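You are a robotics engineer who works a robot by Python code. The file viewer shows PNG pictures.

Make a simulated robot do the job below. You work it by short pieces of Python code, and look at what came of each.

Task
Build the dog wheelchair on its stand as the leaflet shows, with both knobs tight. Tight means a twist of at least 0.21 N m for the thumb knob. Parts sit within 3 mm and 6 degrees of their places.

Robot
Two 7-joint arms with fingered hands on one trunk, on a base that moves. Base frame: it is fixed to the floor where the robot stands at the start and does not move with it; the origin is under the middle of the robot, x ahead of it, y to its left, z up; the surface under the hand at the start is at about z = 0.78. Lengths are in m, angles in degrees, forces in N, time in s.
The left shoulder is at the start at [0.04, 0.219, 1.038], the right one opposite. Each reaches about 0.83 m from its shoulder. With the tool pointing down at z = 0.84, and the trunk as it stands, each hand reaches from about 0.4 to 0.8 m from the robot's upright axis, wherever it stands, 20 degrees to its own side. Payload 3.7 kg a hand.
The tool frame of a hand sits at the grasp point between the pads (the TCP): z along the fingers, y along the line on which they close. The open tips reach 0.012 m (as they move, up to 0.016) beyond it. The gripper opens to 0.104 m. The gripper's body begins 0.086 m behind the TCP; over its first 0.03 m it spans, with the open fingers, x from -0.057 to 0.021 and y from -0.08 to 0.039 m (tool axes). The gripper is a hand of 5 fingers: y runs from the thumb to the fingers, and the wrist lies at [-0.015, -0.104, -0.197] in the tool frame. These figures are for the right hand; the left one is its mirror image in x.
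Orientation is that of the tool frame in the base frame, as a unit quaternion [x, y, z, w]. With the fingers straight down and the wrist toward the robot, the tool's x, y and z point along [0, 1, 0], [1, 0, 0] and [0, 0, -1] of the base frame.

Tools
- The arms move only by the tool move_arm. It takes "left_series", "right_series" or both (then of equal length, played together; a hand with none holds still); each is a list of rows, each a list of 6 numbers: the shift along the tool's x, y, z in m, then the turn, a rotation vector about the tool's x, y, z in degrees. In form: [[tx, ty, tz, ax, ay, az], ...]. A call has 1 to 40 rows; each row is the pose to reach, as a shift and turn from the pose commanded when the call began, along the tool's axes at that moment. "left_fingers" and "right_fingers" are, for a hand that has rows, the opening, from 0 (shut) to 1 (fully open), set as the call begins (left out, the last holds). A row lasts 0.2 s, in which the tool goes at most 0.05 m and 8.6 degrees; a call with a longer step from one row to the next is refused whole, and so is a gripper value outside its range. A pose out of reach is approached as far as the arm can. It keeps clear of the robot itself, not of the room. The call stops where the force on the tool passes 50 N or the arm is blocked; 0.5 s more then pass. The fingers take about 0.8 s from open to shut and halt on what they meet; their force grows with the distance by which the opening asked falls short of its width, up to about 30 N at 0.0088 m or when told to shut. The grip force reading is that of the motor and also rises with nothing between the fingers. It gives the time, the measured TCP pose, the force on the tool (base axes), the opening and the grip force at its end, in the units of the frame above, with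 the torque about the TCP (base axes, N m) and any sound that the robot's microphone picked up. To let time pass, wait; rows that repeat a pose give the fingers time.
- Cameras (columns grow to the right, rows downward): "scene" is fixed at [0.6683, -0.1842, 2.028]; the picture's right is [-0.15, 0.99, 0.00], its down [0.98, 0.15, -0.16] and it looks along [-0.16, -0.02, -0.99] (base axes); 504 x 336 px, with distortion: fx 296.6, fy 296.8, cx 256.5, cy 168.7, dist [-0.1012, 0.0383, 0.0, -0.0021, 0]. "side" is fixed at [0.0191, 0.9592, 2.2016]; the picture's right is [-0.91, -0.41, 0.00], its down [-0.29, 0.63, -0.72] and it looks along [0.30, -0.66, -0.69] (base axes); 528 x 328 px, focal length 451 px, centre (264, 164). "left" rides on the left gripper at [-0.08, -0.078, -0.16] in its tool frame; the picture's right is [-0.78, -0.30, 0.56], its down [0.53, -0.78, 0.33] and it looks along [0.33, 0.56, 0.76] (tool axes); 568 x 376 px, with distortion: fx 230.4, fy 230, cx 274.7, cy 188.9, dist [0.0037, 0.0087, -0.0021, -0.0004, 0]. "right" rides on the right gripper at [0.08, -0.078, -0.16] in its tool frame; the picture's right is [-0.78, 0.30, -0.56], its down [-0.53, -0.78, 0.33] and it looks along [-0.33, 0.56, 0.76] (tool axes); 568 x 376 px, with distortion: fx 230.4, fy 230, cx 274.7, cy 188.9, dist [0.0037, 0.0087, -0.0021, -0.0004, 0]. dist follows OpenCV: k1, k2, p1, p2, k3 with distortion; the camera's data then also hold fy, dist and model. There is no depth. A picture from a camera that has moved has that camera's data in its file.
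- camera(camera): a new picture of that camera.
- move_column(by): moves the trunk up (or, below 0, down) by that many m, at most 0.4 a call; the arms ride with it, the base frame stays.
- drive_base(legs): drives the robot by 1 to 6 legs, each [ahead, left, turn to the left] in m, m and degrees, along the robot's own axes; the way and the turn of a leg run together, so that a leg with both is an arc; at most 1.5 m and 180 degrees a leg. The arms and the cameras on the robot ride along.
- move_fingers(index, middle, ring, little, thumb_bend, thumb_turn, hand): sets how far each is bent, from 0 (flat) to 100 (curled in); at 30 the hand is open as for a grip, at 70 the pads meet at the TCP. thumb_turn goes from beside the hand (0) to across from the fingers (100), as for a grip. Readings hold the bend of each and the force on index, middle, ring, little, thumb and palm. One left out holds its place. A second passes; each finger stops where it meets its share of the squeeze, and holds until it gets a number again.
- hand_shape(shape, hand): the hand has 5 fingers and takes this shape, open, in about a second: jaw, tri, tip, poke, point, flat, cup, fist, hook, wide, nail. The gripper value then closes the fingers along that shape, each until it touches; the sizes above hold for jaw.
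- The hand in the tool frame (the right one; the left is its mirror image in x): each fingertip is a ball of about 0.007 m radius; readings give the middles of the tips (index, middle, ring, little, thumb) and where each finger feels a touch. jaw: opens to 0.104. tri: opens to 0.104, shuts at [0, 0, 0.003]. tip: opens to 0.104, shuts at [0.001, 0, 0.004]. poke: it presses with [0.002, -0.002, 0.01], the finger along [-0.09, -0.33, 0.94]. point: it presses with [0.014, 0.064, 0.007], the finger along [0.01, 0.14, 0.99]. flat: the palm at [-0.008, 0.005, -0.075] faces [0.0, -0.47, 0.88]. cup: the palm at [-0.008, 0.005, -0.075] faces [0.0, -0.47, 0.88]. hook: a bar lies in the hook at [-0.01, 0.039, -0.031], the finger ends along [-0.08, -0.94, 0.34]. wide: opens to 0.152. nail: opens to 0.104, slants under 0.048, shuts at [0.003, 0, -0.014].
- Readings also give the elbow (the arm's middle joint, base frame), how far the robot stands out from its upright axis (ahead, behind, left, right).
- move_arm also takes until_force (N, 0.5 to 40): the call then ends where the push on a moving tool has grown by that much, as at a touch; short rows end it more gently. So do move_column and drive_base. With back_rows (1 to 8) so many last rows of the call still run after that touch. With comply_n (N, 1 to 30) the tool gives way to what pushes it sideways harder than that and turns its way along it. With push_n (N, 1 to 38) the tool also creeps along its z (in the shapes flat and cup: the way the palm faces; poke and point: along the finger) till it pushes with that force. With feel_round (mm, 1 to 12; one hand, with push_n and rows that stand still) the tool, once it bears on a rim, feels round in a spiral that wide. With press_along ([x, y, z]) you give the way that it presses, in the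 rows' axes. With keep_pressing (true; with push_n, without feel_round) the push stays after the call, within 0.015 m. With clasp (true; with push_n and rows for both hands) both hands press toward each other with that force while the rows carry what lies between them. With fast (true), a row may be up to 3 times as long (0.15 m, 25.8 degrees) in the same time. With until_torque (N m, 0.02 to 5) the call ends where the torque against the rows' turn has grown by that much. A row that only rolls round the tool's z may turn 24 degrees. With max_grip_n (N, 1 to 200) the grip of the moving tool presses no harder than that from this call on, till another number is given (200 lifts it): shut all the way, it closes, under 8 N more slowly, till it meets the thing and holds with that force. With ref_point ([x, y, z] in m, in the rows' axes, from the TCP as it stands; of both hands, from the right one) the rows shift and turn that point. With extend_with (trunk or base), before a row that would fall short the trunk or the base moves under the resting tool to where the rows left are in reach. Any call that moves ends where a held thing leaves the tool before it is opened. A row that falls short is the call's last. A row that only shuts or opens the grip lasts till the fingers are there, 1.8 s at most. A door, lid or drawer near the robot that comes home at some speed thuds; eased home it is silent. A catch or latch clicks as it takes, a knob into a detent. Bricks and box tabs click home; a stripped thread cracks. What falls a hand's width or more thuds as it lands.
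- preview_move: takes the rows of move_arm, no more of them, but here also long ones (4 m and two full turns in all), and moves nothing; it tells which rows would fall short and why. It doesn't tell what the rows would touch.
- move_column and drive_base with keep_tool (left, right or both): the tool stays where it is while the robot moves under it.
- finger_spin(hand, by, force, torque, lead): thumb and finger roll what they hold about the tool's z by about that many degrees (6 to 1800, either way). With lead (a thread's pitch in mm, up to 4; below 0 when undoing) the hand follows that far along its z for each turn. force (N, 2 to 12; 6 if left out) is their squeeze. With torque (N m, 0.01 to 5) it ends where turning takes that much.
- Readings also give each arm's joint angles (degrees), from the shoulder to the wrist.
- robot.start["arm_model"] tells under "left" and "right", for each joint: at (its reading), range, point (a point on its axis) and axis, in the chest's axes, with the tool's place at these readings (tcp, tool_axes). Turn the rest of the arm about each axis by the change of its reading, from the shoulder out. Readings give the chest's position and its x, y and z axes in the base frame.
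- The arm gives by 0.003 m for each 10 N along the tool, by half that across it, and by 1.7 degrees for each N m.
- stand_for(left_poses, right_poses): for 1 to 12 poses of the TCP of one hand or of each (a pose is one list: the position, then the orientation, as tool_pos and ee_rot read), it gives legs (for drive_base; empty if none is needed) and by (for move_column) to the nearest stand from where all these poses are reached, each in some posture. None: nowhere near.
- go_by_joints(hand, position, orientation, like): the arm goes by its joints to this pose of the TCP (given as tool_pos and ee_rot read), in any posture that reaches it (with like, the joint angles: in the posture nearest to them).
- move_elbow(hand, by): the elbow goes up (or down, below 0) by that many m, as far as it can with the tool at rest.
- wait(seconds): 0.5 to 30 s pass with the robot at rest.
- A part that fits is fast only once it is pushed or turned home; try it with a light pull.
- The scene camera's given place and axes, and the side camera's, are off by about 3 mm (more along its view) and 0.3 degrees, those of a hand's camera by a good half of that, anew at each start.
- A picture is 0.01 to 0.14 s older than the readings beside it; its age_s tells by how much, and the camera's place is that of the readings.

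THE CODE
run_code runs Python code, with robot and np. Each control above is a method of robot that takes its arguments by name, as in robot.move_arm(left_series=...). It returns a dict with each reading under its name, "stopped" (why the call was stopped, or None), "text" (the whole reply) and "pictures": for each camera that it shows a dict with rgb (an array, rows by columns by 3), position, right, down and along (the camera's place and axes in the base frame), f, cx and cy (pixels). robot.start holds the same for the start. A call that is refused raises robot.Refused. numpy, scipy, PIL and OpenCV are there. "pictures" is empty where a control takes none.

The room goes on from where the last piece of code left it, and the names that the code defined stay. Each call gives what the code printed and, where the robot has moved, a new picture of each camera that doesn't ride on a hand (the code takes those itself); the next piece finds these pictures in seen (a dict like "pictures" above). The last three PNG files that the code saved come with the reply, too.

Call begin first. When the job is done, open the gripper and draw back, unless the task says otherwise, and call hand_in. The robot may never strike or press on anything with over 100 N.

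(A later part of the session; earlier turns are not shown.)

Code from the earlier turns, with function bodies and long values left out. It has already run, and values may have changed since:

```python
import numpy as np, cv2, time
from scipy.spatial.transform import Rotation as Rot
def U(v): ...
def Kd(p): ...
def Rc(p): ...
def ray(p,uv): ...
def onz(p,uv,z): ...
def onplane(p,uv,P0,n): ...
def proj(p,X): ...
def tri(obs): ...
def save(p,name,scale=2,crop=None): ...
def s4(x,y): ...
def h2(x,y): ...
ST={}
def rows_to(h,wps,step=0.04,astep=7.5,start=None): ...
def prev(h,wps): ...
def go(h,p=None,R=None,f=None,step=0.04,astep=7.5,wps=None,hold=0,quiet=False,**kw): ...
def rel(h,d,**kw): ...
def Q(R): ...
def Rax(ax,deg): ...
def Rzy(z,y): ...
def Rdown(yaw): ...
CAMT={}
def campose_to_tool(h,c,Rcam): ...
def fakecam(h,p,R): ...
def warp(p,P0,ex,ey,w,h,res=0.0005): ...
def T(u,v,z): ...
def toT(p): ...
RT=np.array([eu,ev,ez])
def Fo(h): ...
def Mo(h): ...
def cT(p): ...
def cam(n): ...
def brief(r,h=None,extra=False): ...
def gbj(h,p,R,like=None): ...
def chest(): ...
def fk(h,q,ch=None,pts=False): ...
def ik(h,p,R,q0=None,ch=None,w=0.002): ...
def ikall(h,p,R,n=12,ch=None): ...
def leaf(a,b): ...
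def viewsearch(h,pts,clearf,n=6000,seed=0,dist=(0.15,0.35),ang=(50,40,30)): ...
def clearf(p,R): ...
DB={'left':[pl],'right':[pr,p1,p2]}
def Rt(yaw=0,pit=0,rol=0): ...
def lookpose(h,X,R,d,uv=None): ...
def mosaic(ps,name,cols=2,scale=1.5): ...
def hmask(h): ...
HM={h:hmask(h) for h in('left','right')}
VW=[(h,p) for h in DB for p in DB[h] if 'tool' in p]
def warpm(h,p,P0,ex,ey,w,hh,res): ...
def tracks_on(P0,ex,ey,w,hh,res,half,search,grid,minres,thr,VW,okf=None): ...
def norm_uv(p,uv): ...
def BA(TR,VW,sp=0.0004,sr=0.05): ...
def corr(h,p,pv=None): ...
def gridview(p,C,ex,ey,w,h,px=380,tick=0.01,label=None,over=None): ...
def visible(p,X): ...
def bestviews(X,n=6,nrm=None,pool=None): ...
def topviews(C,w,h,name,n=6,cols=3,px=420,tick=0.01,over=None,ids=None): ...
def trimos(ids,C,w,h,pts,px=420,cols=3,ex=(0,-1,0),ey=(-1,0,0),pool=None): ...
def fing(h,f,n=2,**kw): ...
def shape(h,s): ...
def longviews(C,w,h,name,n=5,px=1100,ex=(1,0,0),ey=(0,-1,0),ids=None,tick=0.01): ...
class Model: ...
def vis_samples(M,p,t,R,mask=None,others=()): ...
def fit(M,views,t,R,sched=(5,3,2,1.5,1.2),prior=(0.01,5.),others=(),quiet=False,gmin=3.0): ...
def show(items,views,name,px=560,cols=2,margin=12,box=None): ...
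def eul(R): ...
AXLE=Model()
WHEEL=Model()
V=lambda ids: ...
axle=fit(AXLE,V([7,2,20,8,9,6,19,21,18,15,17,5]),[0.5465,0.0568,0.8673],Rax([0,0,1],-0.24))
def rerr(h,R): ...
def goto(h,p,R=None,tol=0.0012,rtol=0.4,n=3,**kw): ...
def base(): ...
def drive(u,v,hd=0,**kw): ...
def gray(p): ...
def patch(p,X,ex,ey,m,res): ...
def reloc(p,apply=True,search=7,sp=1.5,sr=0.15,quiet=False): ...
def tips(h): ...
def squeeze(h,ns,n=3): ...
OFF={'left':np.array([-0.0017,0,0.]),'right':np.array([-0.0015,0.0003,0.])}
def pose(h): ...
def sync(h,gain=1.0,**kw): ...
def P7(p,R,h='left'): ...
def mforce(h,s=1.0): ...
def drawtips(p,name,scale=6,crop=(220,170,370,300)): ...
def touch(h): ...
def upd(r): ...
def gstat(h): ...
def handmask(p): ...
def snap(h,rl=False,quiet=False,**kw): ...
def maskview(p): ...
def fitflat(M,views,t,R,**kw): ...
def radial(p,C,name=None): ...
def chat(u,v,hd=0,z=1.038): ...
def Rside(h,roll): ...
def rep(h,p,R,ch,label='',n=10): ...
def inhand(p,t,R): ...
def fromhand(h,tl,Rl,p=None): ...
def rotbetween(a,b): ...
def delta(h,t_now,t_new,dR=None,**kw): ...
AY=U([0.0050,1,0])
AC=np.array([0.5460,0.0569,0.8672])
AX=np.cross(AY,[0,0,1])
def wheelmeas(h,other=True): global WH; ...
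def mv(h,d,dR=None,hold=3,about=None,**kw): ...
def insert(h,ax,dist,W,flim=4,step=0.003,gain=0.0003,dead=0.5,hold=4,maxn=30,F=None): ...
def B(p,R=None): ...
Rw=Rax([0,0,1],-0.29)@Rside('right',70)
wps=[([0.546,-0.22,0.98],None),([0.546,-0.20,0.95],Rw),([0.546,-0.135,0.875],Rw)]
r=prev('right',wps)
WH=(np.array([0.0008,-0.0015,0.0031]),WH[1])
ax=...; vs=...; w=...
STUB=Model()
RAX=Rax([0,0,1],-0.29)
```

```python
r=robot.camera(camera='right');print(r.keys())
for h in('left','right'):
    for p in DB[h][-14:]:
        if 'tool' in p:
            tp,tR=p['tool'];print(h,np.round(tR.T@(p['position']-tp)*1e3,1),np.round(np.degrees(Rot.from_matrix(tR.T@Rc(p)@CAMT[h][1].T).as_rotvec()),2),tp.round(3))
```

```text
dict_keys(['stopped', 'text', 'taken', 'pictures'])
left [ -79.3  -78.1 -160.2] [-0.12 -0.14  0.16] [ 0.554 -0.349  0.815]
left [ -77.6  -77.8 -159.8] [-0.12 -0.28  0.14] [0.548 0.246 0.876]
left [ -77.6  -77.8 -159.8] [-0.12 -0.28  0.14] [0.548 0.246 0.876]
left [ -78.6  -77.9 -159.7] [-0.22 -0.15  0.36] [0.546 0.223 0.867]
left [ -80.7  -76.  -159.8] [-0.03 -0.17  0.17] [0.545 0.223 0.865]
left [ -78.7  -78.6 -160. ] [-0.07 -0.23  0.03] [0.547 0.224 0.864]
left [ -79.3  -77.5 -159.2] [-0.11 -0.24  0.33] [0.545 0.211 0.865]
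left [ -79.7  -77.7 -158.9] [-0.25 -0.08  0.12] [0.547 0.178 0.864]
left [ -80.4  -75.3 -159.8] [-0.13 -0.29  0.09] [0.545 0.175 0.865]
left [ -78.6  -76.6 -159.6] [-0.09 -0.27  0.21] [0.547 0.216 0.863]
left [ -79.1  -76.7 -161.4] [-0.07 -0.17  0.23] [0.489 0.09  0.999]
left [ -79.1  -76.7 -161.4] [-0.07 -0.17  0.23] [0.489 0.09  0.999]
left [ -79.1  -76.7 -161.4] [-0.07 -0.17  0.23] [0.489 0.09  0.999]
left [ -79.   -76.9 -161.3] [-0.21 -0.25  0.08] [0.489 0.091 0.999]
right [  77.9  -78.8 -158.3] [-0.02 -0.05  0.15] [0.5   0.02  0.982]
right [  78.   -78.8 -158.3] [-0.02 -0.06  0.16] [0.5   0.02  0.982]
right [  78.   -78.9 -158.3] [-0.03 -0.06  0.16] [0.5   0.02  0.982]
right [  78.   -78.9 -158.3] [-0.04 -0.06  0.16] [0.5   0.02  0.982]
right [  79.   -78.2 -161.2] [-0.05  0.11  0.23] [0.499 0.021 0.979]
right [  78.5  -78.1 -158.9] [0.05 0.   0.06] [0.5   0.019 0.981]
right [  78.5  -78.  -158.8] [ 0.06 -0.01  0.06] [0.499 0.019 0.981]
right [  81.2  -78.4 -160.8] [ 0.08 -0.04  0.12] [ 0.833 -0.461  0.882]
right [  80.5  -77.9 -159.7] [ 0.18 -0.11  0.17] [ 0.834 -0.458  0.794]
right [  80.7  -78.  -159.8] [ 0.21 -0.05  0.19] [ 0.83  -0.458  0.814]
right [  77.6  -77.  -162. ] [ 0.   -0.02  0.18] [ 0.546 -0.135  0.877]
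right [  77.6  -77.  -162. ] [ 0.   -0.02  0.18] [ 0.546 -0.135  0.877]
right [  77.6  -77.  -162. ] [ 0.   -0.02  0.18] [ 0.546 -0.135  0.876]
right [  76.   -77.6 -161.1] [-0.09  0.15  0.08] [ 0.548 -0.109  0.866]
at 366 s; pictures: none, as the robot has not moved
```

```python
MOUNT={}
for h in('left','right'):
    L=[p for p in DB[h] if 'tool' in p and p.get('corr')]
    cs=np.array([p['tool'][1].T@(p['position']-p['tool'][0]) for p in L]);rs=Rot.from_matrix([p['tool'][1].T@Rc(p) for p in L])
    MOUNT[h]=(cs.mean(0),rs.mean().as_matrix());print(h,len(L),cs.mean(0)*1e3,cs.std(0)*1e3)
OFFB=np.array([-0.0007,0,0.])
EST={}
def rawpose(h): return RT@np.array(ST[h+'_tool_pos'],float)+OFFB, RT@Rot.from_quat(ST[h+'_ee_rot']).as_matrix()
def pose(h): return EST[h][0].copy(),EST[h][1].copy()
def blend(h,p,R,vm):
    e=EST[h];d=np.linalg.norm(p-e[0])*1e3
    if d>3.2*np.sqrt(e[2]+vm)+1: e[2]=max(e[2],d*d)
    k=e[2]/(e[2]+vm);e[0]=e[0]+k*(p-e[0]);e[2]*=(1-k)
    rv=Rot.from_matrix(R@e[1].T).as_rotvec();kr=1 if np.linalg.norm(rv)>0.01 else max(k,0.4);e[1]=Rot.from_rotvec(rv*kr).as_matrix()@e[1]
def upd(r,reset=False):
    old={h:ST.get(h+'_tool_pos') for h in('left','right')}
    if 'left_tool_pos' in r:
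        for h in('left','right'): ST.pop(h+'_touch',None)
    for k,v in r.items():
        if k!='pictures': ST[k]=v
    if 'left_tool_pos' in r:
        for h in('left','right'):
            p,R=rawpose(h)
            if reset or h not in EST: EST[h]=[p,R,1.0];continue
            if np.linalg.norm(np.array(old[h])-r[h+'_tool_pos'])>0.0005 or EST[h][2]>1: EST[h][2]+=0.03;blend(h,p,R,1.0)
        for k,v in r.items():
            if k not in robot.start and not any(s in k for s in('mean force','allow a turn','_touch')): print('   ** ',k,':',v)
    return r
def go(h,p=None,R=None,f=None,step=0.04,astep=7.5,wps=None,hold=0,quiet=True,**kw):
    if wps is None: wps=[(p,R)]
    rows=rows_to(h,wps,step,astep);rows+=[rows[-1]]*hold
    assert len(rows)<=40,len(rows)
    a={h+'_series':rows}
    if f is not None: a[h+'_fingers']=f
    r=robot.move_arm(**a,**kw)
    e=EST[h];l=np.array(rows[-1]);d=np.linalg.norm(l[:3])*1e3+np.linalg.norm(l[3:])*2
    e[0]=e[0]+e[1]@l[:3];e[1]=e[1]@Rot.from_rotvec(np.radians(l[3:])).as_matrix();e[2]+=0.03+(0.01*d)**2
    if r['stopped'] or any(k in kw for k in('push_n','comply_n','feel_round')): e[2]+=100
    upd(r)
    if r['stopped']: print('  STOP',r['stopped'][:110])
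    return r
def goto(h,p,R=None,tol=0.001,rtol=0.5,n=2,**kw):
    R=pose(h)[1] if R is None else R; p=np.array(p,float)
    r=go(h,p,R,hold=1,**kw)
    for i in range(n):
        if r['stopped']: break
        if np.linalg.norm(pose(h)[0]-p)<tol and np.linalg.norm(rerr(h,R))<rtol: break
        if np.linalg.norm(pose(h)[0]-p)>0.02: print('FAR from target');break
        r=go(h,p,R,hold=1)
    print(h,'at',pose(h)[0],'err',np.round((pose(h)[0]-p)*1e3,1),np.round(-rerr(h,R),1),'F',Fo(h).round(1),'gap',ST[h+'_finger_gap'],'q',np.round(ST[h+'_joint angles']).astype(int).tolist())
    return r
def settool(p):
    c,Rm=MOUNT[p['hand']];R=Rc(p)@Rm.T;p['tool']=(p['position']-R@c,R)
def snap(h,rl=False,quiet=False,use=True,**kw):
    p=cam(h);p['position']=p['position']+OFFB;p=corr(h,p);settool(p);p['tips']=np.array(ST[h+'_fingertips']);p['shape']=ST[h+'_shape'];p['mask']=handmask(p);DB[h].append(p)
    x=reloc(p,quiet=quiet,**kw) if rl else None;p['dx']=x
    if use: blend(h,*p['tool'],0.4)
    return p
def sync(hs=('left','right'),**kw):
    global OFFB
    ps=[snap(h,True,use=False,sp=2.0,**kw) for h in hs];ds=[p['tool'][0]-p['tool0'][0] for p in ps if 'tool0' in p]
    if ds:
        d=np.mean(ds,0)*(0.8 if len(ds)>1 else 0.65);d[2]*=0.5;OFFB=OFFB+d
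        for h in EST: EST[h][0]=EST[h][0]+d
    for p in ps: blend(p['hand'],*p['tool'],0.4)
    print('OFFB',np.round(OFFB*1e3,1));return ps
def base():
    x,y,hd=ST['robot x, y, heading'];b=RT@np.array([x,y,0]);return np.array([b[0],b[1],hd+22.6])
def drive(u,v,hd=0,turnfirst=False,**kw):
    b=base();dh=hd-b[2] if abs(hd-b[2])>1.5 else 0
    d=Rax([0,0,1],-(b[2]+dh if turnfirst else b[2]))@np.array([u-b[0],v-b[1],0]);legs=[]
    if np.linalg.norm(d)>0.004: legs.append([float(d[0]),float(d[1]),0])
    if dh: legs.insert(0 if turnfirst else len(legs),[0,0,float(dh)])
    r=upd(robot.drive_base(legs=legs,**kw),True);print('base',base(),r['stopped'] or '');return r
def column(by,**kw):
    r=upd(robot.move_column(by=by,**kw),True);print('chest z',ST['chest position'][2],r['stopped'] or '');return r
def P7(p,R,h=None): return [float(x) for x in RT.T@(np.array(p)-OFFB)]+Q(RT.T@R)
def gbj(h,p,R,like=None):
    a=dict(hand=h,position=P7(p,R)[:3],orientation=P7(p,R)[3:])
    if like is not None: a['like']=[float(x) for x in like]
    r=upd(robot.go_by_joints(**a),True);print(h,pose(h)[0],ST[h+'_joint angles'],r['stopped'] or '');return r
upd(robot.wait(seconds=0.5),True)
WH=(np.array([0.0,-0.001,0.003]),WH[1])
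w,ax,vs=wheelmeas('right')
F=insert('right',AY,0.052,1.33,flim=4,step=0.003)
w,ax,vs=wheelmeas('right')
mosaic([vs[0]['rgb'][120:330,130:370],vs[1]['rgb'][60:270,230:470]],'a.png',2,3)
```

```text
left 53 [ -78.8533  -77.1846 -159.7605] [0.8444 0.7561 0.9449]
right 31 [  78.826   -78.4258 -160.0535] [1.1968 0.7494 1.2801]
wheel along -0.1644 off u,z mm [-0.1 -0.3] tilt u,z deg [-0.1  0. ] in hand [-0.8 -0.8  2.6]
0 gone 2.8 pos [ 0.546  -0.1071  0.8647] F [-0.2 -0.   0.2] ff [15.1, 0.0, 0.0, 0.1, 15.2]  
1 gone 5.8 pos [ 0.5461 -0.1041  0.8645] F [-0.3  0.3  0.1] ff [15.1, 0.0, 0.1, 0.0, 15.3]  
2 gone 8.6 pos [ 0.5459 -0.1013  0.8645] F [-0.1 -0.2  0.3] ff [15.1, 0.0, 0.0, 0.0, 15.3]  
3 gone 11.7 pos [ 0.5457 -0.0982  0.8641] F [ 0.2  0.2 -0.3] ff [15.1, 0.0, 0.0, 0.0, 15.4]  
4 gone 14.5 pos [ 0.5458 -0.0954  0.8641] F [-0.3 -0.3  1.3] ff [14.5, 0.0, 0.0, 0.0, 16.3]  
5 gone 17.5 pos [ 0.5458 -0.0924  0.8643] F [ 0.4 -1.1  2.1] ff [14.4, 0.0, 0.1, 0.0, 16.2]  
6 gone 20.8 pos [ 0.5461 -0.0891  0.8646] F [-0.2 -0.1  0.4] ff [15.3, 0.1, 0.0, 0.0, 15.7]  
7 gone 23.9 pos [ 0.5463 -0.086   0.8643] F [-0.2  0.2 -0.3] ff [15.4, 0.0, 0.0, 0.1, 15.6]  
8 gone 27.2 pos [ 0.5464 -0.0827  0.8641] F [-0.   0.1  0.1] ff [15.3, 0.0, 0.0, 0.0, 15.6]  
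9 gone 30.2 pos [ 0.5464 -0.0797  0.8643] F [ 0.2  0.3 -0.3] ff [15.4, 0.0, 0.0, 0.0, 15.5]  
10 gone 33.3 pos [ 0.5461 -0.0767  0.8644] F [ 0.1  0.3 -0.1] ff [15.3, 0.0, 0.1, 0.0, 15.5]  
11 gone 36.2 pos [ 0.5457 -0.0737  0.8642] F [ 0.3 -0.2  0.5] ff [15.0, 0.1, 0.0, 0.1, 15.7]  
12 gone 39.6 pos [ 0.5458 -0.0704  0.8643] F [-0.1  0.2  0.2] ff [15.0, 0.0, 0.1, 0.1, 15.9]  
13 gone 42.8 pos [ 0.5461 -0.0672  0.8642] F [ 0.2 -1.3  0.5] ff [15.0, 0.0, 0.0, 0.0, 16.3]  
14 gone 45.5 pos [ 0.5461 -0.0644  0.8645] F [ 0.1 -1.4 -0.3] ff [15.8, 0.1, 0.0, 0.0, 15.8]  
15 gone 48.5 pos [ 0.5462 -0.0615  0.8645] F [ 0.3 -1.2 -0.5] ff [15.8, 0.1, 0.0, 0.0, 15.8]  
16 gone 51.5 pos [ 0.5463 -0.0585  0.8644] F [-0.5 -5.3 -0.7] ff [16.7, 0.0, 0.1, 0.1, 16.4]  
wheel along -0.1166 off u,z mm [0.6 0.5] tilt u,z deg [-0.1 -0.2] in hand [-1.  -0.5  2.1]
at 386 s; pictures: scene, side, a.png
```

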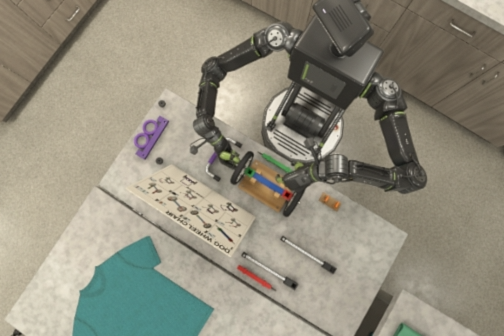

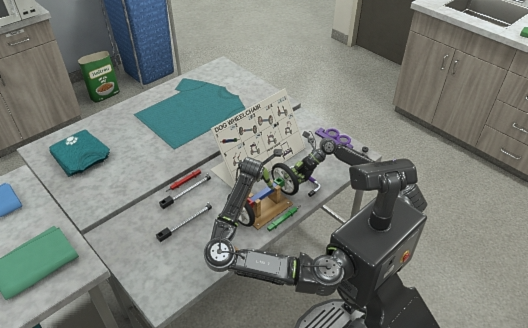

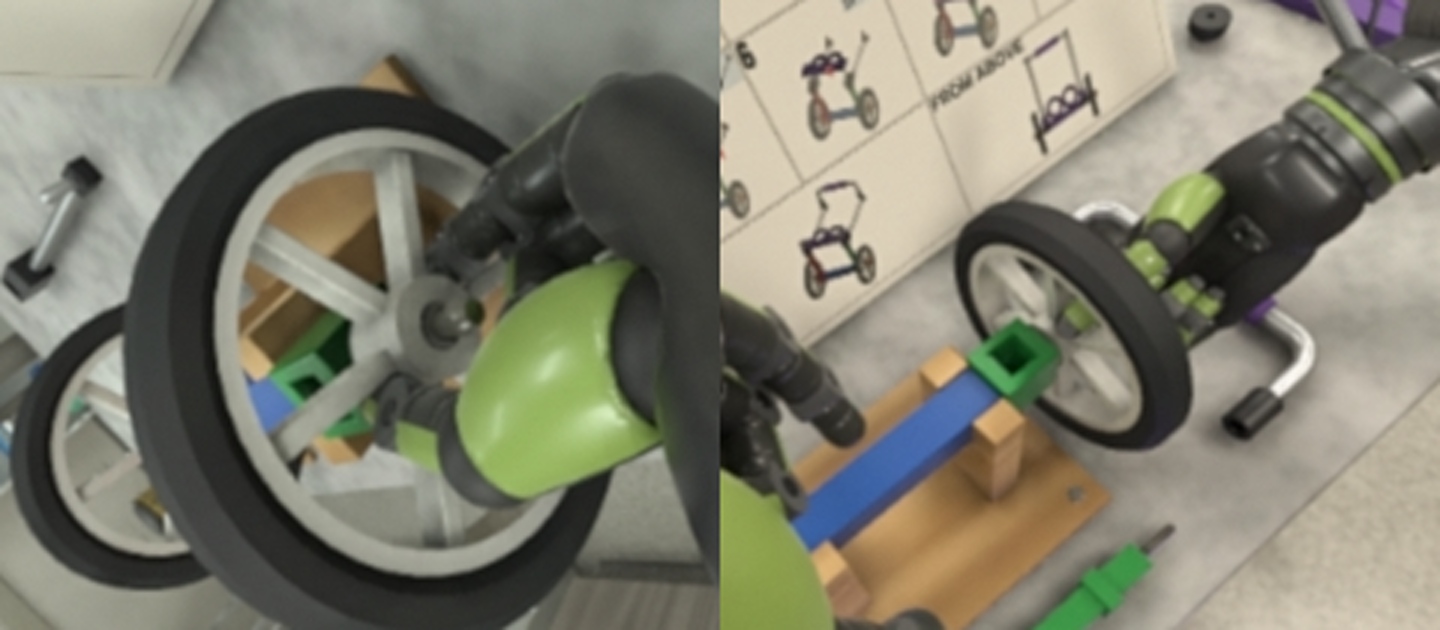

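```python
mv('right',-AY*0.001);squeeze('right',[5]);fing('right',0.36,4);fing('right',0.5,4);gstat('right')
rel('right',-AY*0.045,step=0.008,until_force=3);gstat('right')
go('right',pose('right')[0]+[0,-0.02,0.06])
go('left',[0.50,0.30,1.0],Rt(0,0,-15))
goto('left',[0.535,0.305,0.90],Rt(10,-10,-15))
goto('right',[0.535,-0.19,0.90],Rt(-10,-10,15))
pa,pb=sync()
mosaic([pa,pb],'b.png',2,1.2)
mosaic([gridview(pa,AC+AY*0.135,-AY,-AX,0.06,0.04,600,0.005),gridview(pb,AC-AY*0.135,-AY,-AX,0.06,0.04,600,0.005)],'a.png',2,1)
```

```text
right t 388.4 z 0.8647 gap 0.0194 ff [8.7, 0.0, 0.1, 0.0, 9.0] tips [[0, 16, 4], [-8, -3, -60], [-1, -20, 3]] touch [[-0.6, 11.7, 4.4], [0.3, -15.2, 2.7]] F [ 0.5 -4.5 -2.9] M [ 0.01 -0.01  0.01] 
right t 392.4 z 0.8647 gap 0.0501 ff [0.1, 0.0, 0.0, 0.0, 0.0] tips [[0, 33, 4], [-9, -4, -48], [-1, -34, 3]] touch None F [-0.3 -0.4 -0.5] M [-0.02  0.02  0.01] 
right t 394.6 z 0.8647 gap 0.0501 ff [0.0, 0.1, 0.0, 0.0, 0.0] tips [[0, 33, 4], [-9, -4, -48], [-1, -34, 3]] touch None F [ 0.8 -0.1 -0.5] M [0.01 0.02 0.  ] 
left at [0.5353 0.3047 0.9   ] err [ 0.3 -0.3  0. ] [ 0.1  0.1 -0. ] F [1.2 0.6 0.6] gap 0.0512 q [94, 64, -80, 104, 81, -75, 58]
right at [ 0.5355 -0.1894  0.9003] err [0.5 0.6 0.3] [ 0.  -0.  -0.2] F [0.5 0.1 0.3] gap 0.0501 q [67, 51, -45, 106, 66, -94, 60]
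reloc left n 64 med 0.2 dx [ 0.19  1.21 -1.04 -0.07 -0.01 -0.03]
reloc right n 112 med 0.07 dx [ 0.44 -0.88  1.2   0.02  0.05  0.03]
OFFB [-0.5  0.1  0. ]
at 403 s; pictures: scene, side, b.png, a.png
```

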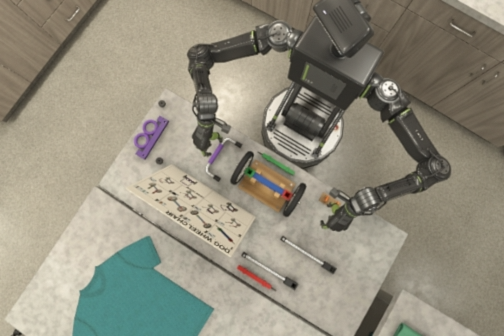

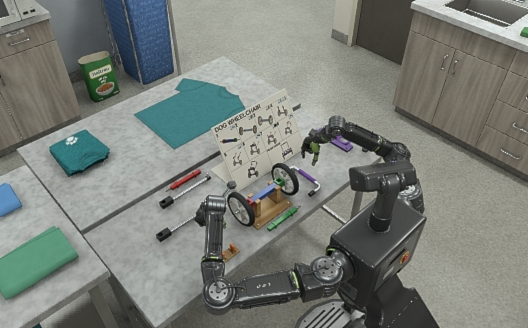

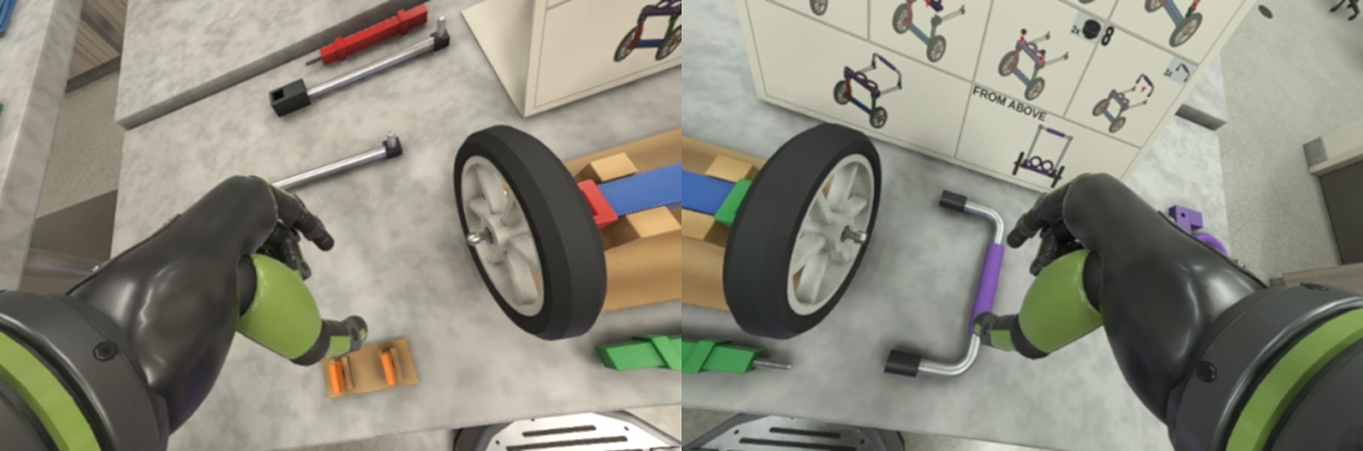

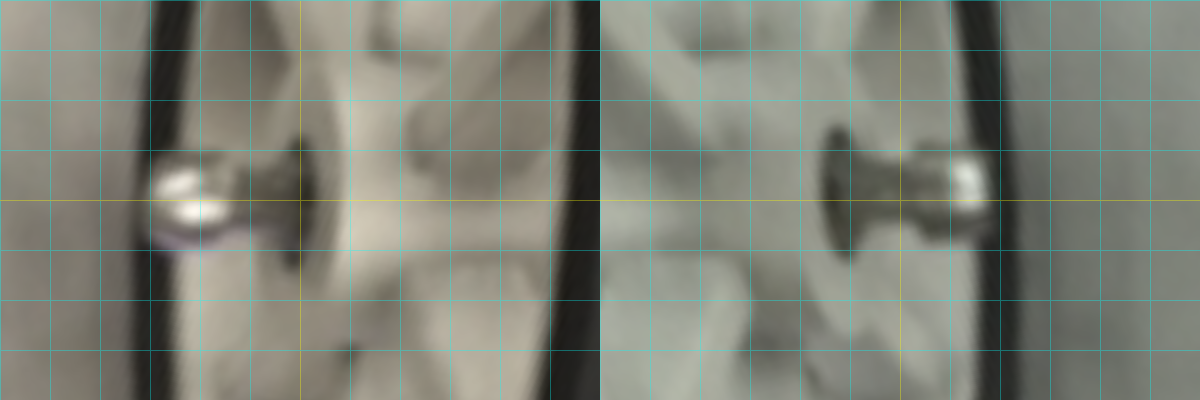

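```python
CLIP=Model()  # origin: middle of the top face; x the width, y the thickness
CLIP.box([-.012,-.0028,-.024],[.012,.0028,0])
Rc_=Rt(0,0,-30)
cR=np.array([0.4668,0.2952,0.8212]);cL=np.array([0.4668,0.3432,0.8212])
fing('left',0.42,3)
goto('left',cR+[0,0.02,0.05],Rc_)
a=snap('left',True)
ims=[]
for c in(cR,cL):
    cc=fit(CLIP,[a,pa]+V([0,3,6,9]),c,np.eye(3),sched=(3,2,1.2),prior=(.003,2));print(eul(cc[1]));ims.append(cc)
show([(CLIP,*ims[0])],[a,pa,VW[3][1],VW[9][1]],'a.png',px=550,margin=15)
```

```text
left at [0.4675 0.3149 0.8711] err [ 0.7 -0.3 -0.1] [-0.  0.  0.] F [ 0.5 -0.6 -0.1] gap 0.044 q [81, 86, -80, 120, 90, -46, 44]
reloc left n 64 med 0.19 dx [ 0.17  0.09  0.06 -0.05  0.01  0.1 ]
fit n 285 med 0.28 inl 0.68 t [0.4668 0.2952 0.8211] d [ 0.02 -0.03 -0.13  1.56  0.23 -0.35] sd [0.13 0.05 0.14 0.25 0.48 0.28]
[-0.35  0.23  1.56]
fit n 197 med 0.22 inl 0.77 t [0.4663 0.3433 0.8212] d [-0.47  0.08 -0.05 -2.99  0.58  0.05] sd [0.14 0.09 0.19 0.32 0.64 0.5 ]
[ 0.03  0.58 -2.99]
at 406 s; pictures: scene, side, a.png
```

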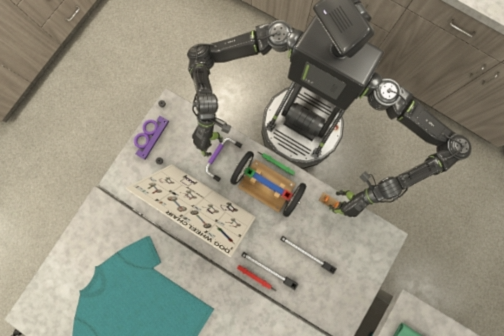

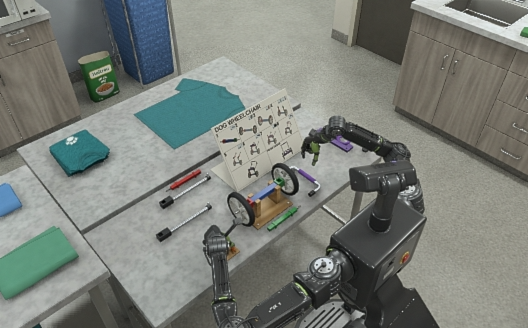

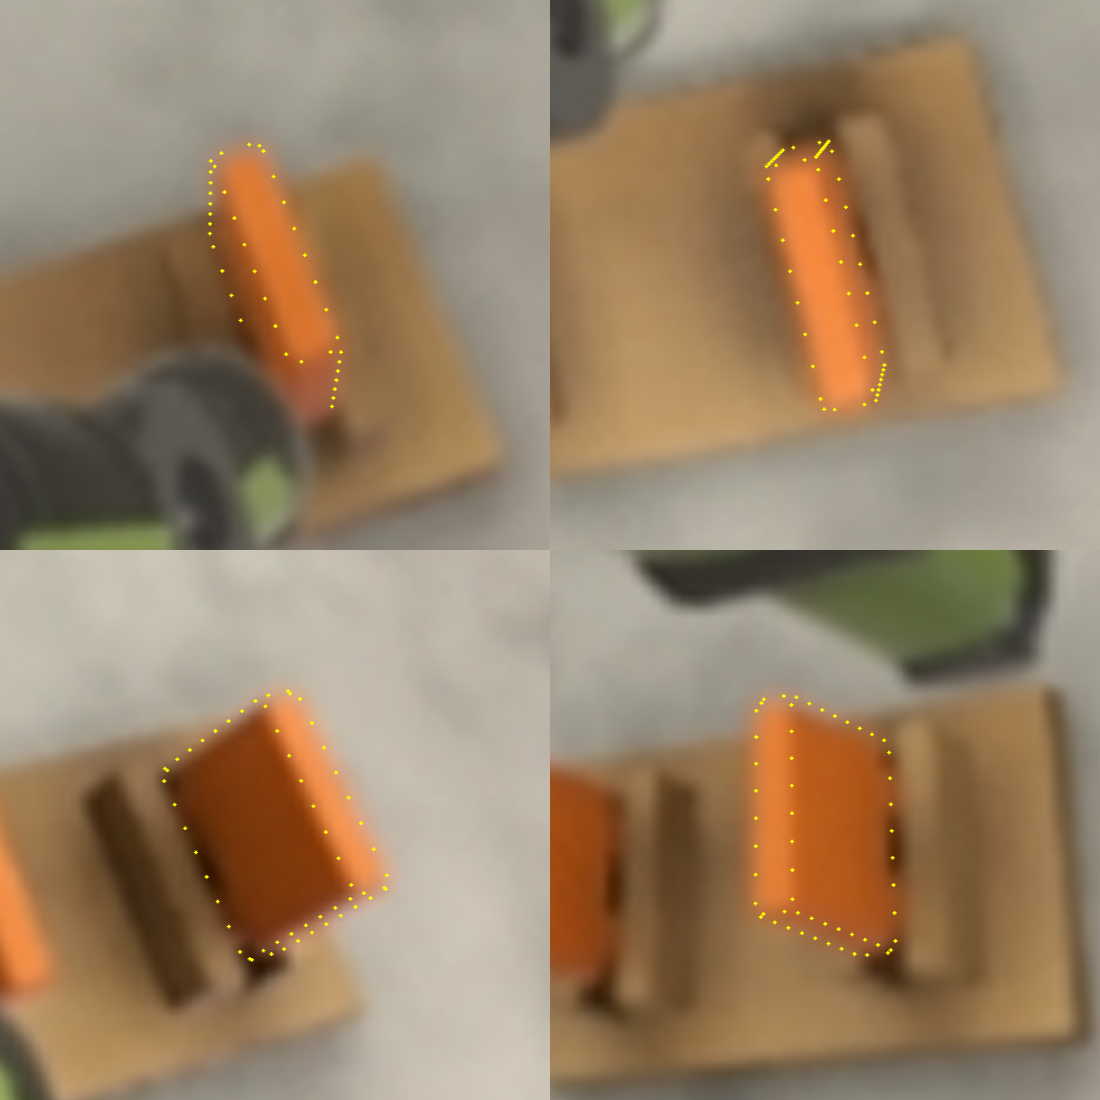

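```python
pin=np.array([0.4668,0.2953,0.812]);tcp=pin-Rc_@[0,-0.001,0.0035]
goto('left',tcp+[0,0,0.02],Rc_);snap('left',True)
goto('left',tcp,Rc_,step=0.005,until_force=3);a=snap('left',True);print(a['tool'][0]-tcp)
d=tcp-pose('left')[0]
if np.linalg.norm(d)>0.0005: mv('left',d,hold=1);a=snap('left',True);print(a['tool'][0]-tcp)
fing('left',0.29,4);gstat('left');a=snap('left',True)
squeeze('left',[3],7);b_=snap('left',True)
mosaic([drawtips(x,'') for x in(a,b_)],'a.png',2,0.8)
```

```text
left at [0.4675 0.2974 0.8349] err [-0.3  0.3 -0.2] [-0.1  0.1  0.1] F [-0.1 -0.  -0.4] gap 0.044 q [77, 84, -82, 122, 82, -40, 49]
reloc left n 34 med 0.3 dx [ 1.59  0.55  0.07  0.01 -0.05  0.01]
left at [0.4675 0.2972 0.8153] err [-0.3  0.1  0.3] [-0.  -0.1  0. ] F [ 0.6 -0.1 -0.1] gap 0.044 q [75, 84, -84, 122, 79, -37, 50]
reloc left n 30 med 0.27 dx [-0.05  1.24 -0.07  0.01 -0.05  0.01]
[-0.0017  0.0005  0.0008]
reloc left n 31 med 0.27 dx [-0.62  0.41 -0.3  -0.   -0.03 -0.01]
[-0.0004 -0.0002 -0.0005]
left t 410.6 z 0.815 gap 0.0303 ff [0.1, 0.1, 0.0, 0.0, 0.0] tips [[0, 22, 4], [9, -4, -47], [0, -22, 3]] touch None F [-0.5 -0.1  0.4] M [ 0.    0.02 -0.02] 
reloc left n 31 med 0.23 dx [-0.62  0.39 -0.25 -0.01 -0.02 -0.01]
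left t 412.6 z 0.8149 gap 0.0197 ff [3.2, 0.0, 0.0, 0.0, 3.3] tips [[1, 18, 4], [9, -4, -53], [0, -18, 2]] touch [[0.4, 12.3, 3.6], [0.0, -11.2, 2.7]] F [-0.3  0.1 -0.7] M [ 0.01 -0.01  0.  ] 
reloc left n 30 med 0.23 dx [-0.62  0.34 -0.35 -0.01 -0.03 -0.01]
at 413 s; pictures: scene, side, a.png
```

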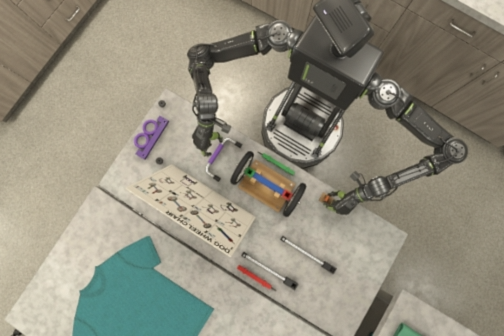

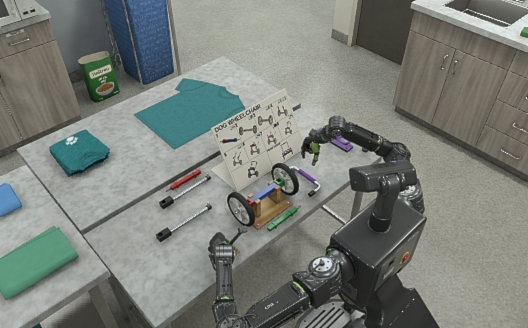

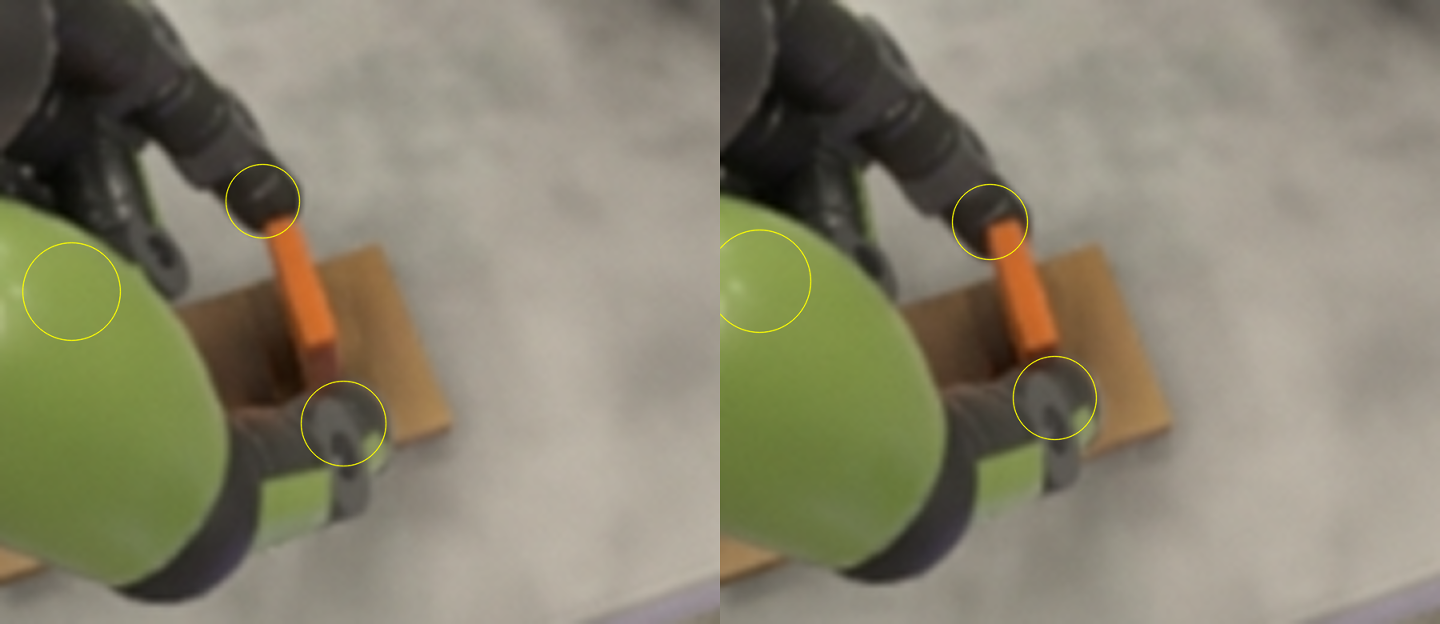

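```python
squeeze('left',[6,10],4);c1=snap('left')
mv('left',[0,0,0.006],hold=2);gstat('left');c2=snap('left')
mv('left',[0,0,0.02],hold=2);gstat('left');c3=snap('left')
mosaic([drawtips(x,'') for x in(c1,c2,c3)],'a.png',3,0.55)
```

```text
left t 413.5 z 0.8148 gap 0.0198 ff [6.0, 0.0, 0.1, 0.0, 6.1] tips [[0, 15, 3], [9, -3, -58], [0, -18, 2]] touch [[-0.2, 12.3, 3.8], [-0.1, -12.7, 2.7]] F [ 0.4 -0.  -0.2] M [-0.01  0.03 -0.01] 
left t 414.4 z 0.8148 gap 0.0175 ff [9.4, 0.0, 0.0, 0.1, 9.5] tips [[1, 17, 3], [8, -2, -58], [-2, -17, 3]] touch [[0.3, 11.7, 3.9], [-1.0, -12.2, 2.4]] F [0.4 0.6 1.4] M [ 0.01 -0.01 -0.01] 
left t 415.3 z 0.8208 gap 0.0175 ff [9.4, 0.1, 0.0, 0.0, 9.5] tips [[1, 17, 3], [8, -2, -58], [-2, -17, 3]] touch [[0.3, 11.3, 4.1], [-1.7, -11.6, 3.2]] F [ 0.1 -0.1 -0.6] M [ 0.01  0.   -0.03] 
left t 416.9 z 0.8409 gap 0.0175 ff [9.6, 0.1, 0.1, 0.1, 9.5] tips [[1, 17, 3], [8, -2, -58], [-2, -17, 3]] touch [[-0.5, 12.1, 3.9], [-1.4, -12.3, 3.2]] F [-0.3  0.3 -0.3] M [ 0.02 -0.03  0.  ]
at 417 s; pictures: scene, side, a.png
```

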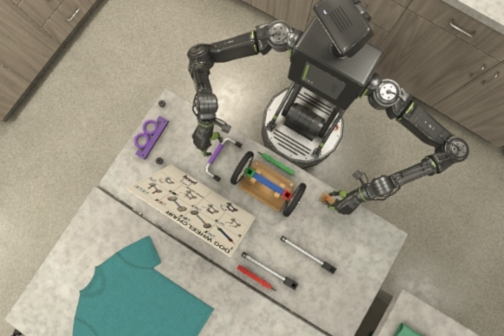

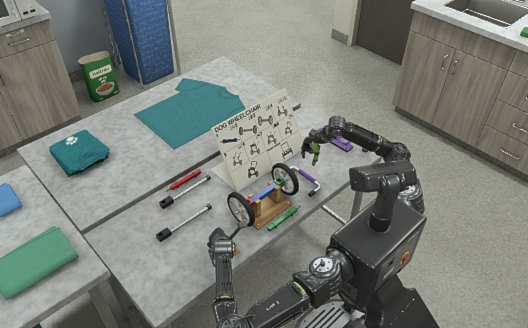

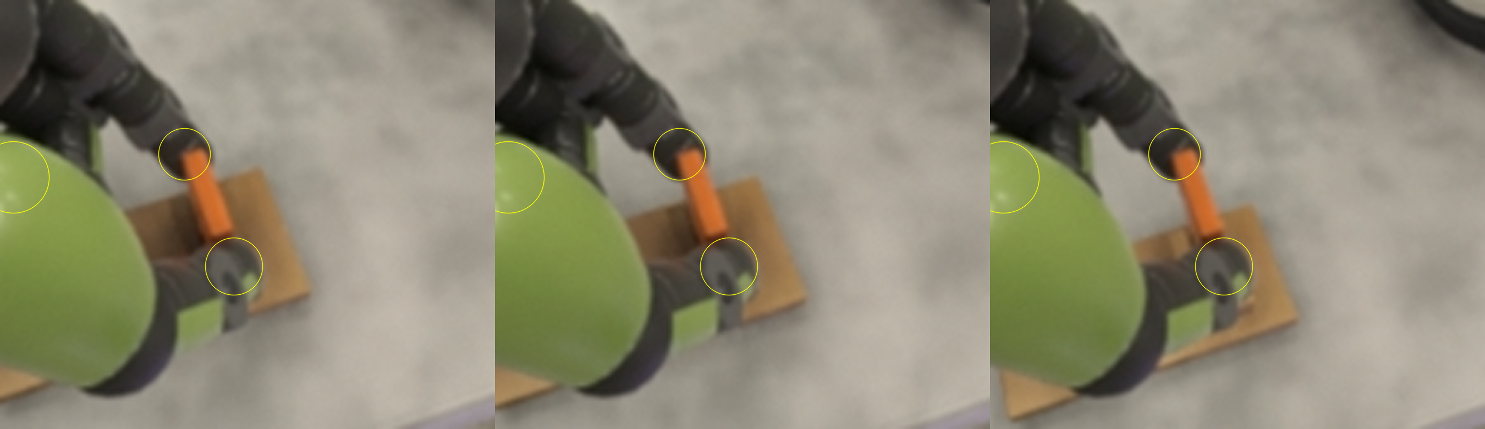

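```python
go('left',wps=[([0.46,0.30,0.90],None),([0.42,0.27,1.03],None)],step=0.03)
X=pose('left')[0]+[0,0,-0.015]
Rr=Rt(25,0,75)
p=lookpose('right',X,Rr,0.2,(130,190));print(p,X,p+Rr@MOUNT['right'][0])
print(ik('right',p,Rr))
wps=[([0.53,-0.2,1.04],None),([0.5,-0.05,1.06],Rr),(p,Rr)]
prev('right',wps);
```

```text
[0.4573 0.2277 0.9171] [0.42   0.2703 1.0126] [0.4429 0.0729 1.0347]
(array([ 53.8648,  14.3038, -59.4341,  98.4757,  71.784 , -34.5477,  65.7415]), np.float64(0.00041997914519374853))
every row is in reach
right fingertips at the last pose, as now bent (base frame): [[0.542, 0.039, 0.918], [0.508, -0.014, 0.923], [0.505, -0.027, 0.909], [0.504, -0.035, 0.9], [0.475, 0.035, 0.918]]
at 419 s; pictures: scene, side
```

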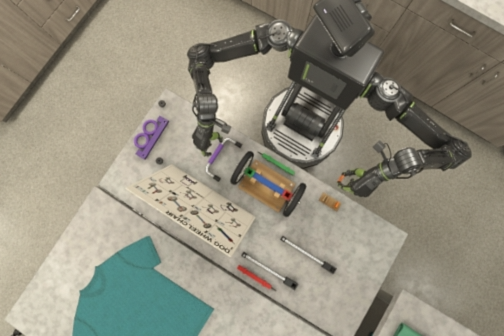

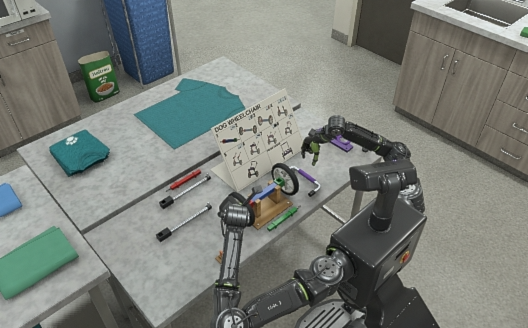

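```python
go('left',[0.44,0.25,1.15],None,step=0.03)
X=pose('left')[0]+[0,0,-0.015]
p=lookpose('right',X,Rr,0.19,(130,190));print(p)
wps=[([0.53,-0.2,1.04],None),([0.5,-0.05,1.07],Rr),(p,Rr)]
r=prev('right',wps)
if 'every row' in r['text']:
    go('right',wps=wps,hold=1)
    a=snap('left');b_=snap('right');gstat('left')
    save(b_,'b.png',1.5)
    mosaic([gridview(b_,X,[-1,0,0],[0,0,-1],0.07,0.07,840,0.005)],'a.png',1,1)
```

```text
[0.477  0.2155 1.0405]
every row is in reach
right fingertips at the last pose, as now bent (base frame): [[0.556, 0.02, 1.041], [0.522, -0.033, 1.046], [0.518, -0.046, 1.033], [0.518, -0.055, 1.023], [0.489, 0.016, 1.042]]
left t 425.7 z 1.1523 gap 0.0175 ff [9.5, 0.0, 0.1, 0.1, 9.5] tips [[-1, 16, 4], [8, -2, -59], [-2, -17, 3]] touch [[-0.8, 12.3, 3.7], [-1.0, -11.9, 2.9]] F [ 0.1 -0.8  0.3] M [0.02 0.01 0.01]
at 426 s; pictures: scene, side, b.png, a.png
```

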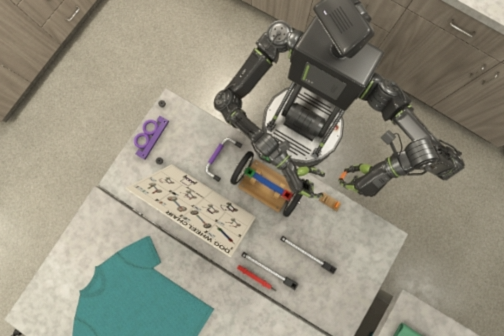

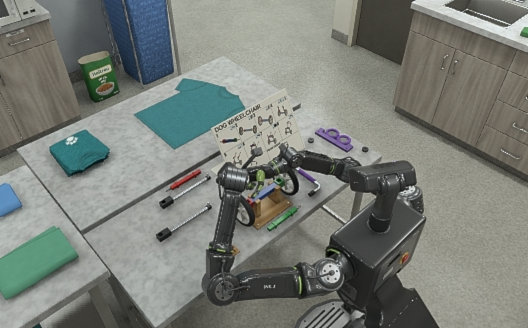

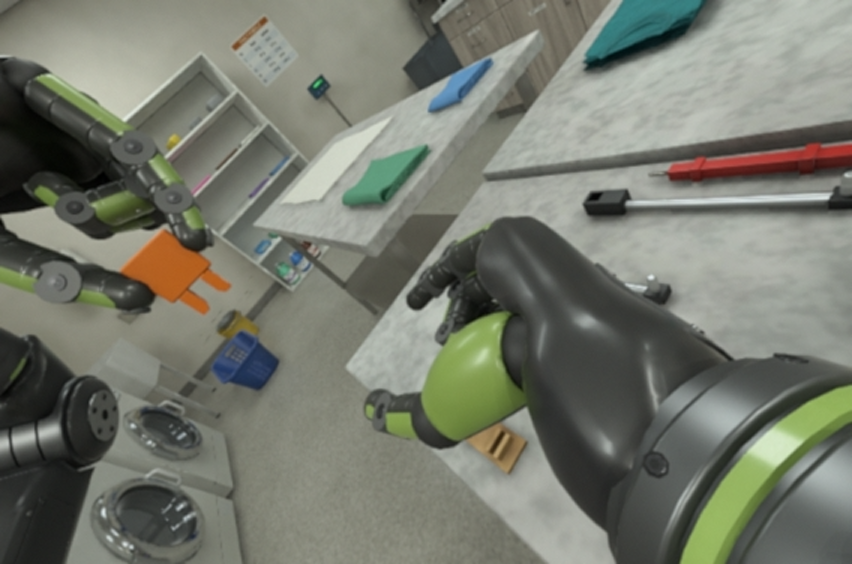

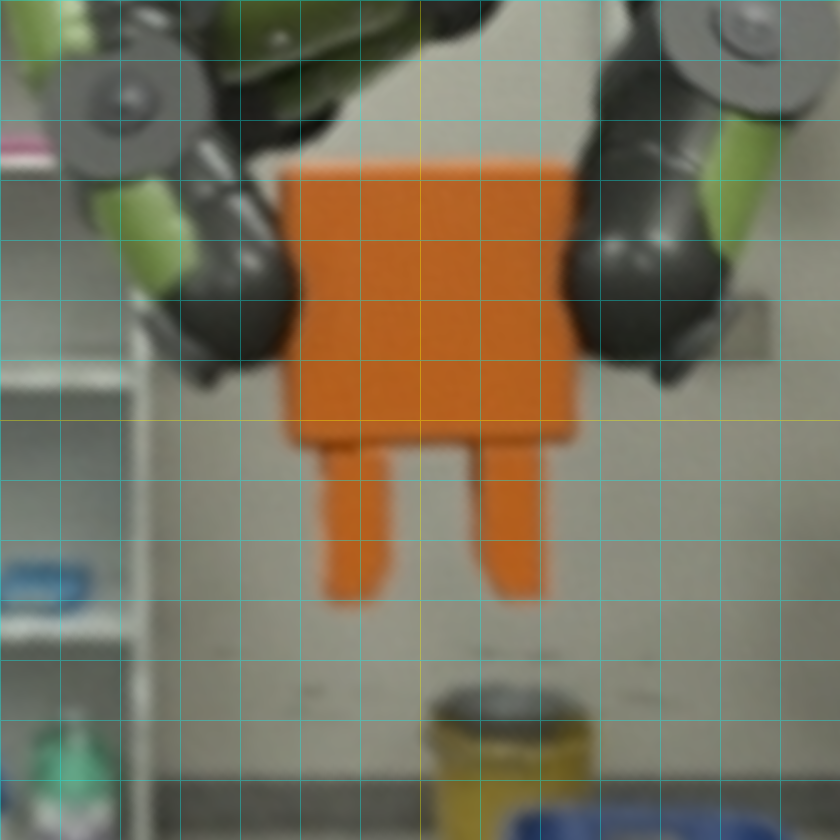

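```python
CLIP=Model()
CLIP.box([-.012,-.0025,-.0225],[.012,.0025,0])
for sg in(1,-1):
    a1,a2=sorted([sg*.0035,sg*.009]);CLIP.box([a1,-.0015,-.036],[a2,.0015,-.0225])
def fingermask(p,q):
    """mask in picture p for the fingertips of the hand that took picture q"""
    m=p['mask'].copy();tp,tR=q['tool']
    for t in q['tips']:
        X=tp+tR@t
        for k in range(6):
            Y=X-tR[:,2]*0.006*k+tR[:,1]*np.sign(t[1])*0.002*k;d=(Y-p['position'])@p['along']
            if d>0.02: uv=proj(p,Y)[0];cv2.circle(m,(int(uv[0]),int(uv[1])),int(0.0085*230/d)+1,0,-1)
    p['mask']=m
fingermask(b_,a);a['mask']=HM['left']*0+1
m=np.ones((376,568),np.uint8);uv=proj(a,a['tool'][0]+a['tool'][1]@a['tips'][4])[0];cv2.circle(m,(int(uv[0])-2,int(uv[1])+2),11,0,-1);a['mask']=m
cc=fit(CLIP,[a,b_],X+[-0.001,0,0.0215],np.eye(3),sched=(4,3,2,1.2),prior=(.003,3));print(eul(cc[1]));CH=inhand(a,*cc);print(CH[0]*1e3)
show([(CLIP,*cc)],[a,b_],'a.png',px=600,margin=10)
go('right',wps=[([0.48,0.05,1.08],None),([0.50,-0.15,1.04],Rt(0,0,30))])
```

```text
fit n 106 med 0.28 inl 0.68 t [0.4409 0.2473 1.1581] d [ 0.93 -1.05 -0.5   0.38  1.47  0.54] sd [0.15 0.12 0.06 0.53 0.32 0.8 ]
[0.55 1.47 0.39]
[-5.2853 -1.8406 -3.5273]
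at 429 s; pictures: scene, side, a.png
```

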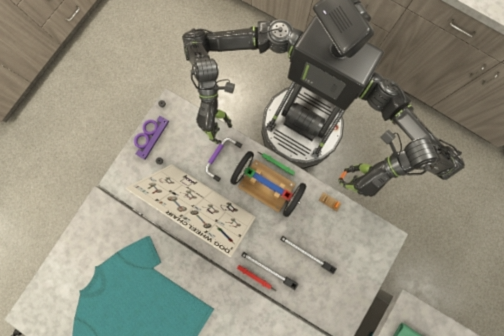

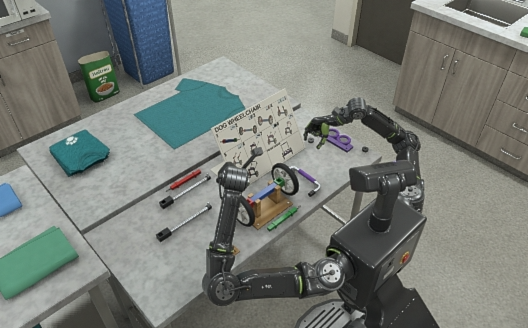

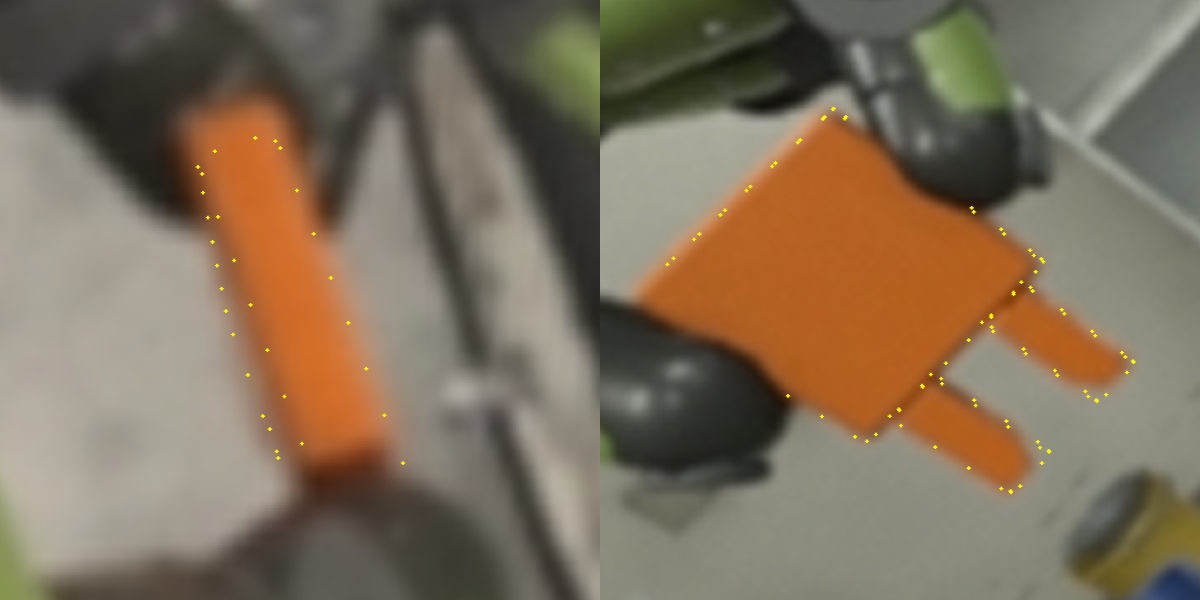

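```python
def clipmeas(h,p):
    m=np.ones((376,568),np.uint8);uv=proj(p,p['tool'][0]+p['tool'][1]@p['tips'][4])[0];cv2.circle(m,(int(uv[0])+(-2 if h=='left' else 2),int(uv[1])+2),11,0,-1)
    q=dict(p);q['mask']=m
    TAB=Model();TAB.box([-.012,-.0025,-.0225],[.012,.0025,0])
    return fit(TAB,[q],*fromhand(h,*CH,p=p),sched=(2,1.5,1.2),prior=([.002,.002,.0003],[1,.3,2]))
CH=(np.array([-0.0050,0.0,-0.0043]),Rc_.T@np.eye(3))
GL=AC+AY*0.1393
Rk=Rax([0,0,1],-0.29)@Rc_
def toolfor(tl,Rl,t,R): 
    Rt_=R@Rl.T;return np.array(t)-Rt_@tl,Rt_
top=GL+[0,0,0.005+0.004+0.036]
go('left',[0.50,0.27,1.0],None)
goto('left',*toolfor(*CH,top+AY*0.03,RAX),step=0.02)
a=snap('left',True);cc=clipmeas('left',a);print(eul(cc[1]),inhand(a,*cc)[0]*1e3)
show([(CLIP,*cc)],[a],'b.png',px=600,margin=30)
mosaic([gridview(a,GL,-AY,-AX,0.05,0.04,750,0.005)],'a.png',1,1)
```

```text
left at [0.5464 0.2276 0.9039] err [-0.4 -0.8  0.3] [0.  0.  0.1] F [ 0.1  1.  -0.2] gap 0.0177 q [84, 64, -75, 110, 79, -55, 59]
reloc left n 116 med 0.11 dx [ 0.13 -0.37  0.78 -0.01  0.04  0.04]
fit n 36 med 0.2 inl 0.81 t [0.5472 0.2226 0.9103] d [ 0.47 -0.95  0.01 -0.58 -0.01  1.01] sd [0.24 0.11 0.3  0.52 0.3  0.62]
[ 0.96 -0.07 -0.43] [-5.829   0.4683 -3.8354]
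at 433 s; pictures: scene, side, b.png, a.png
```

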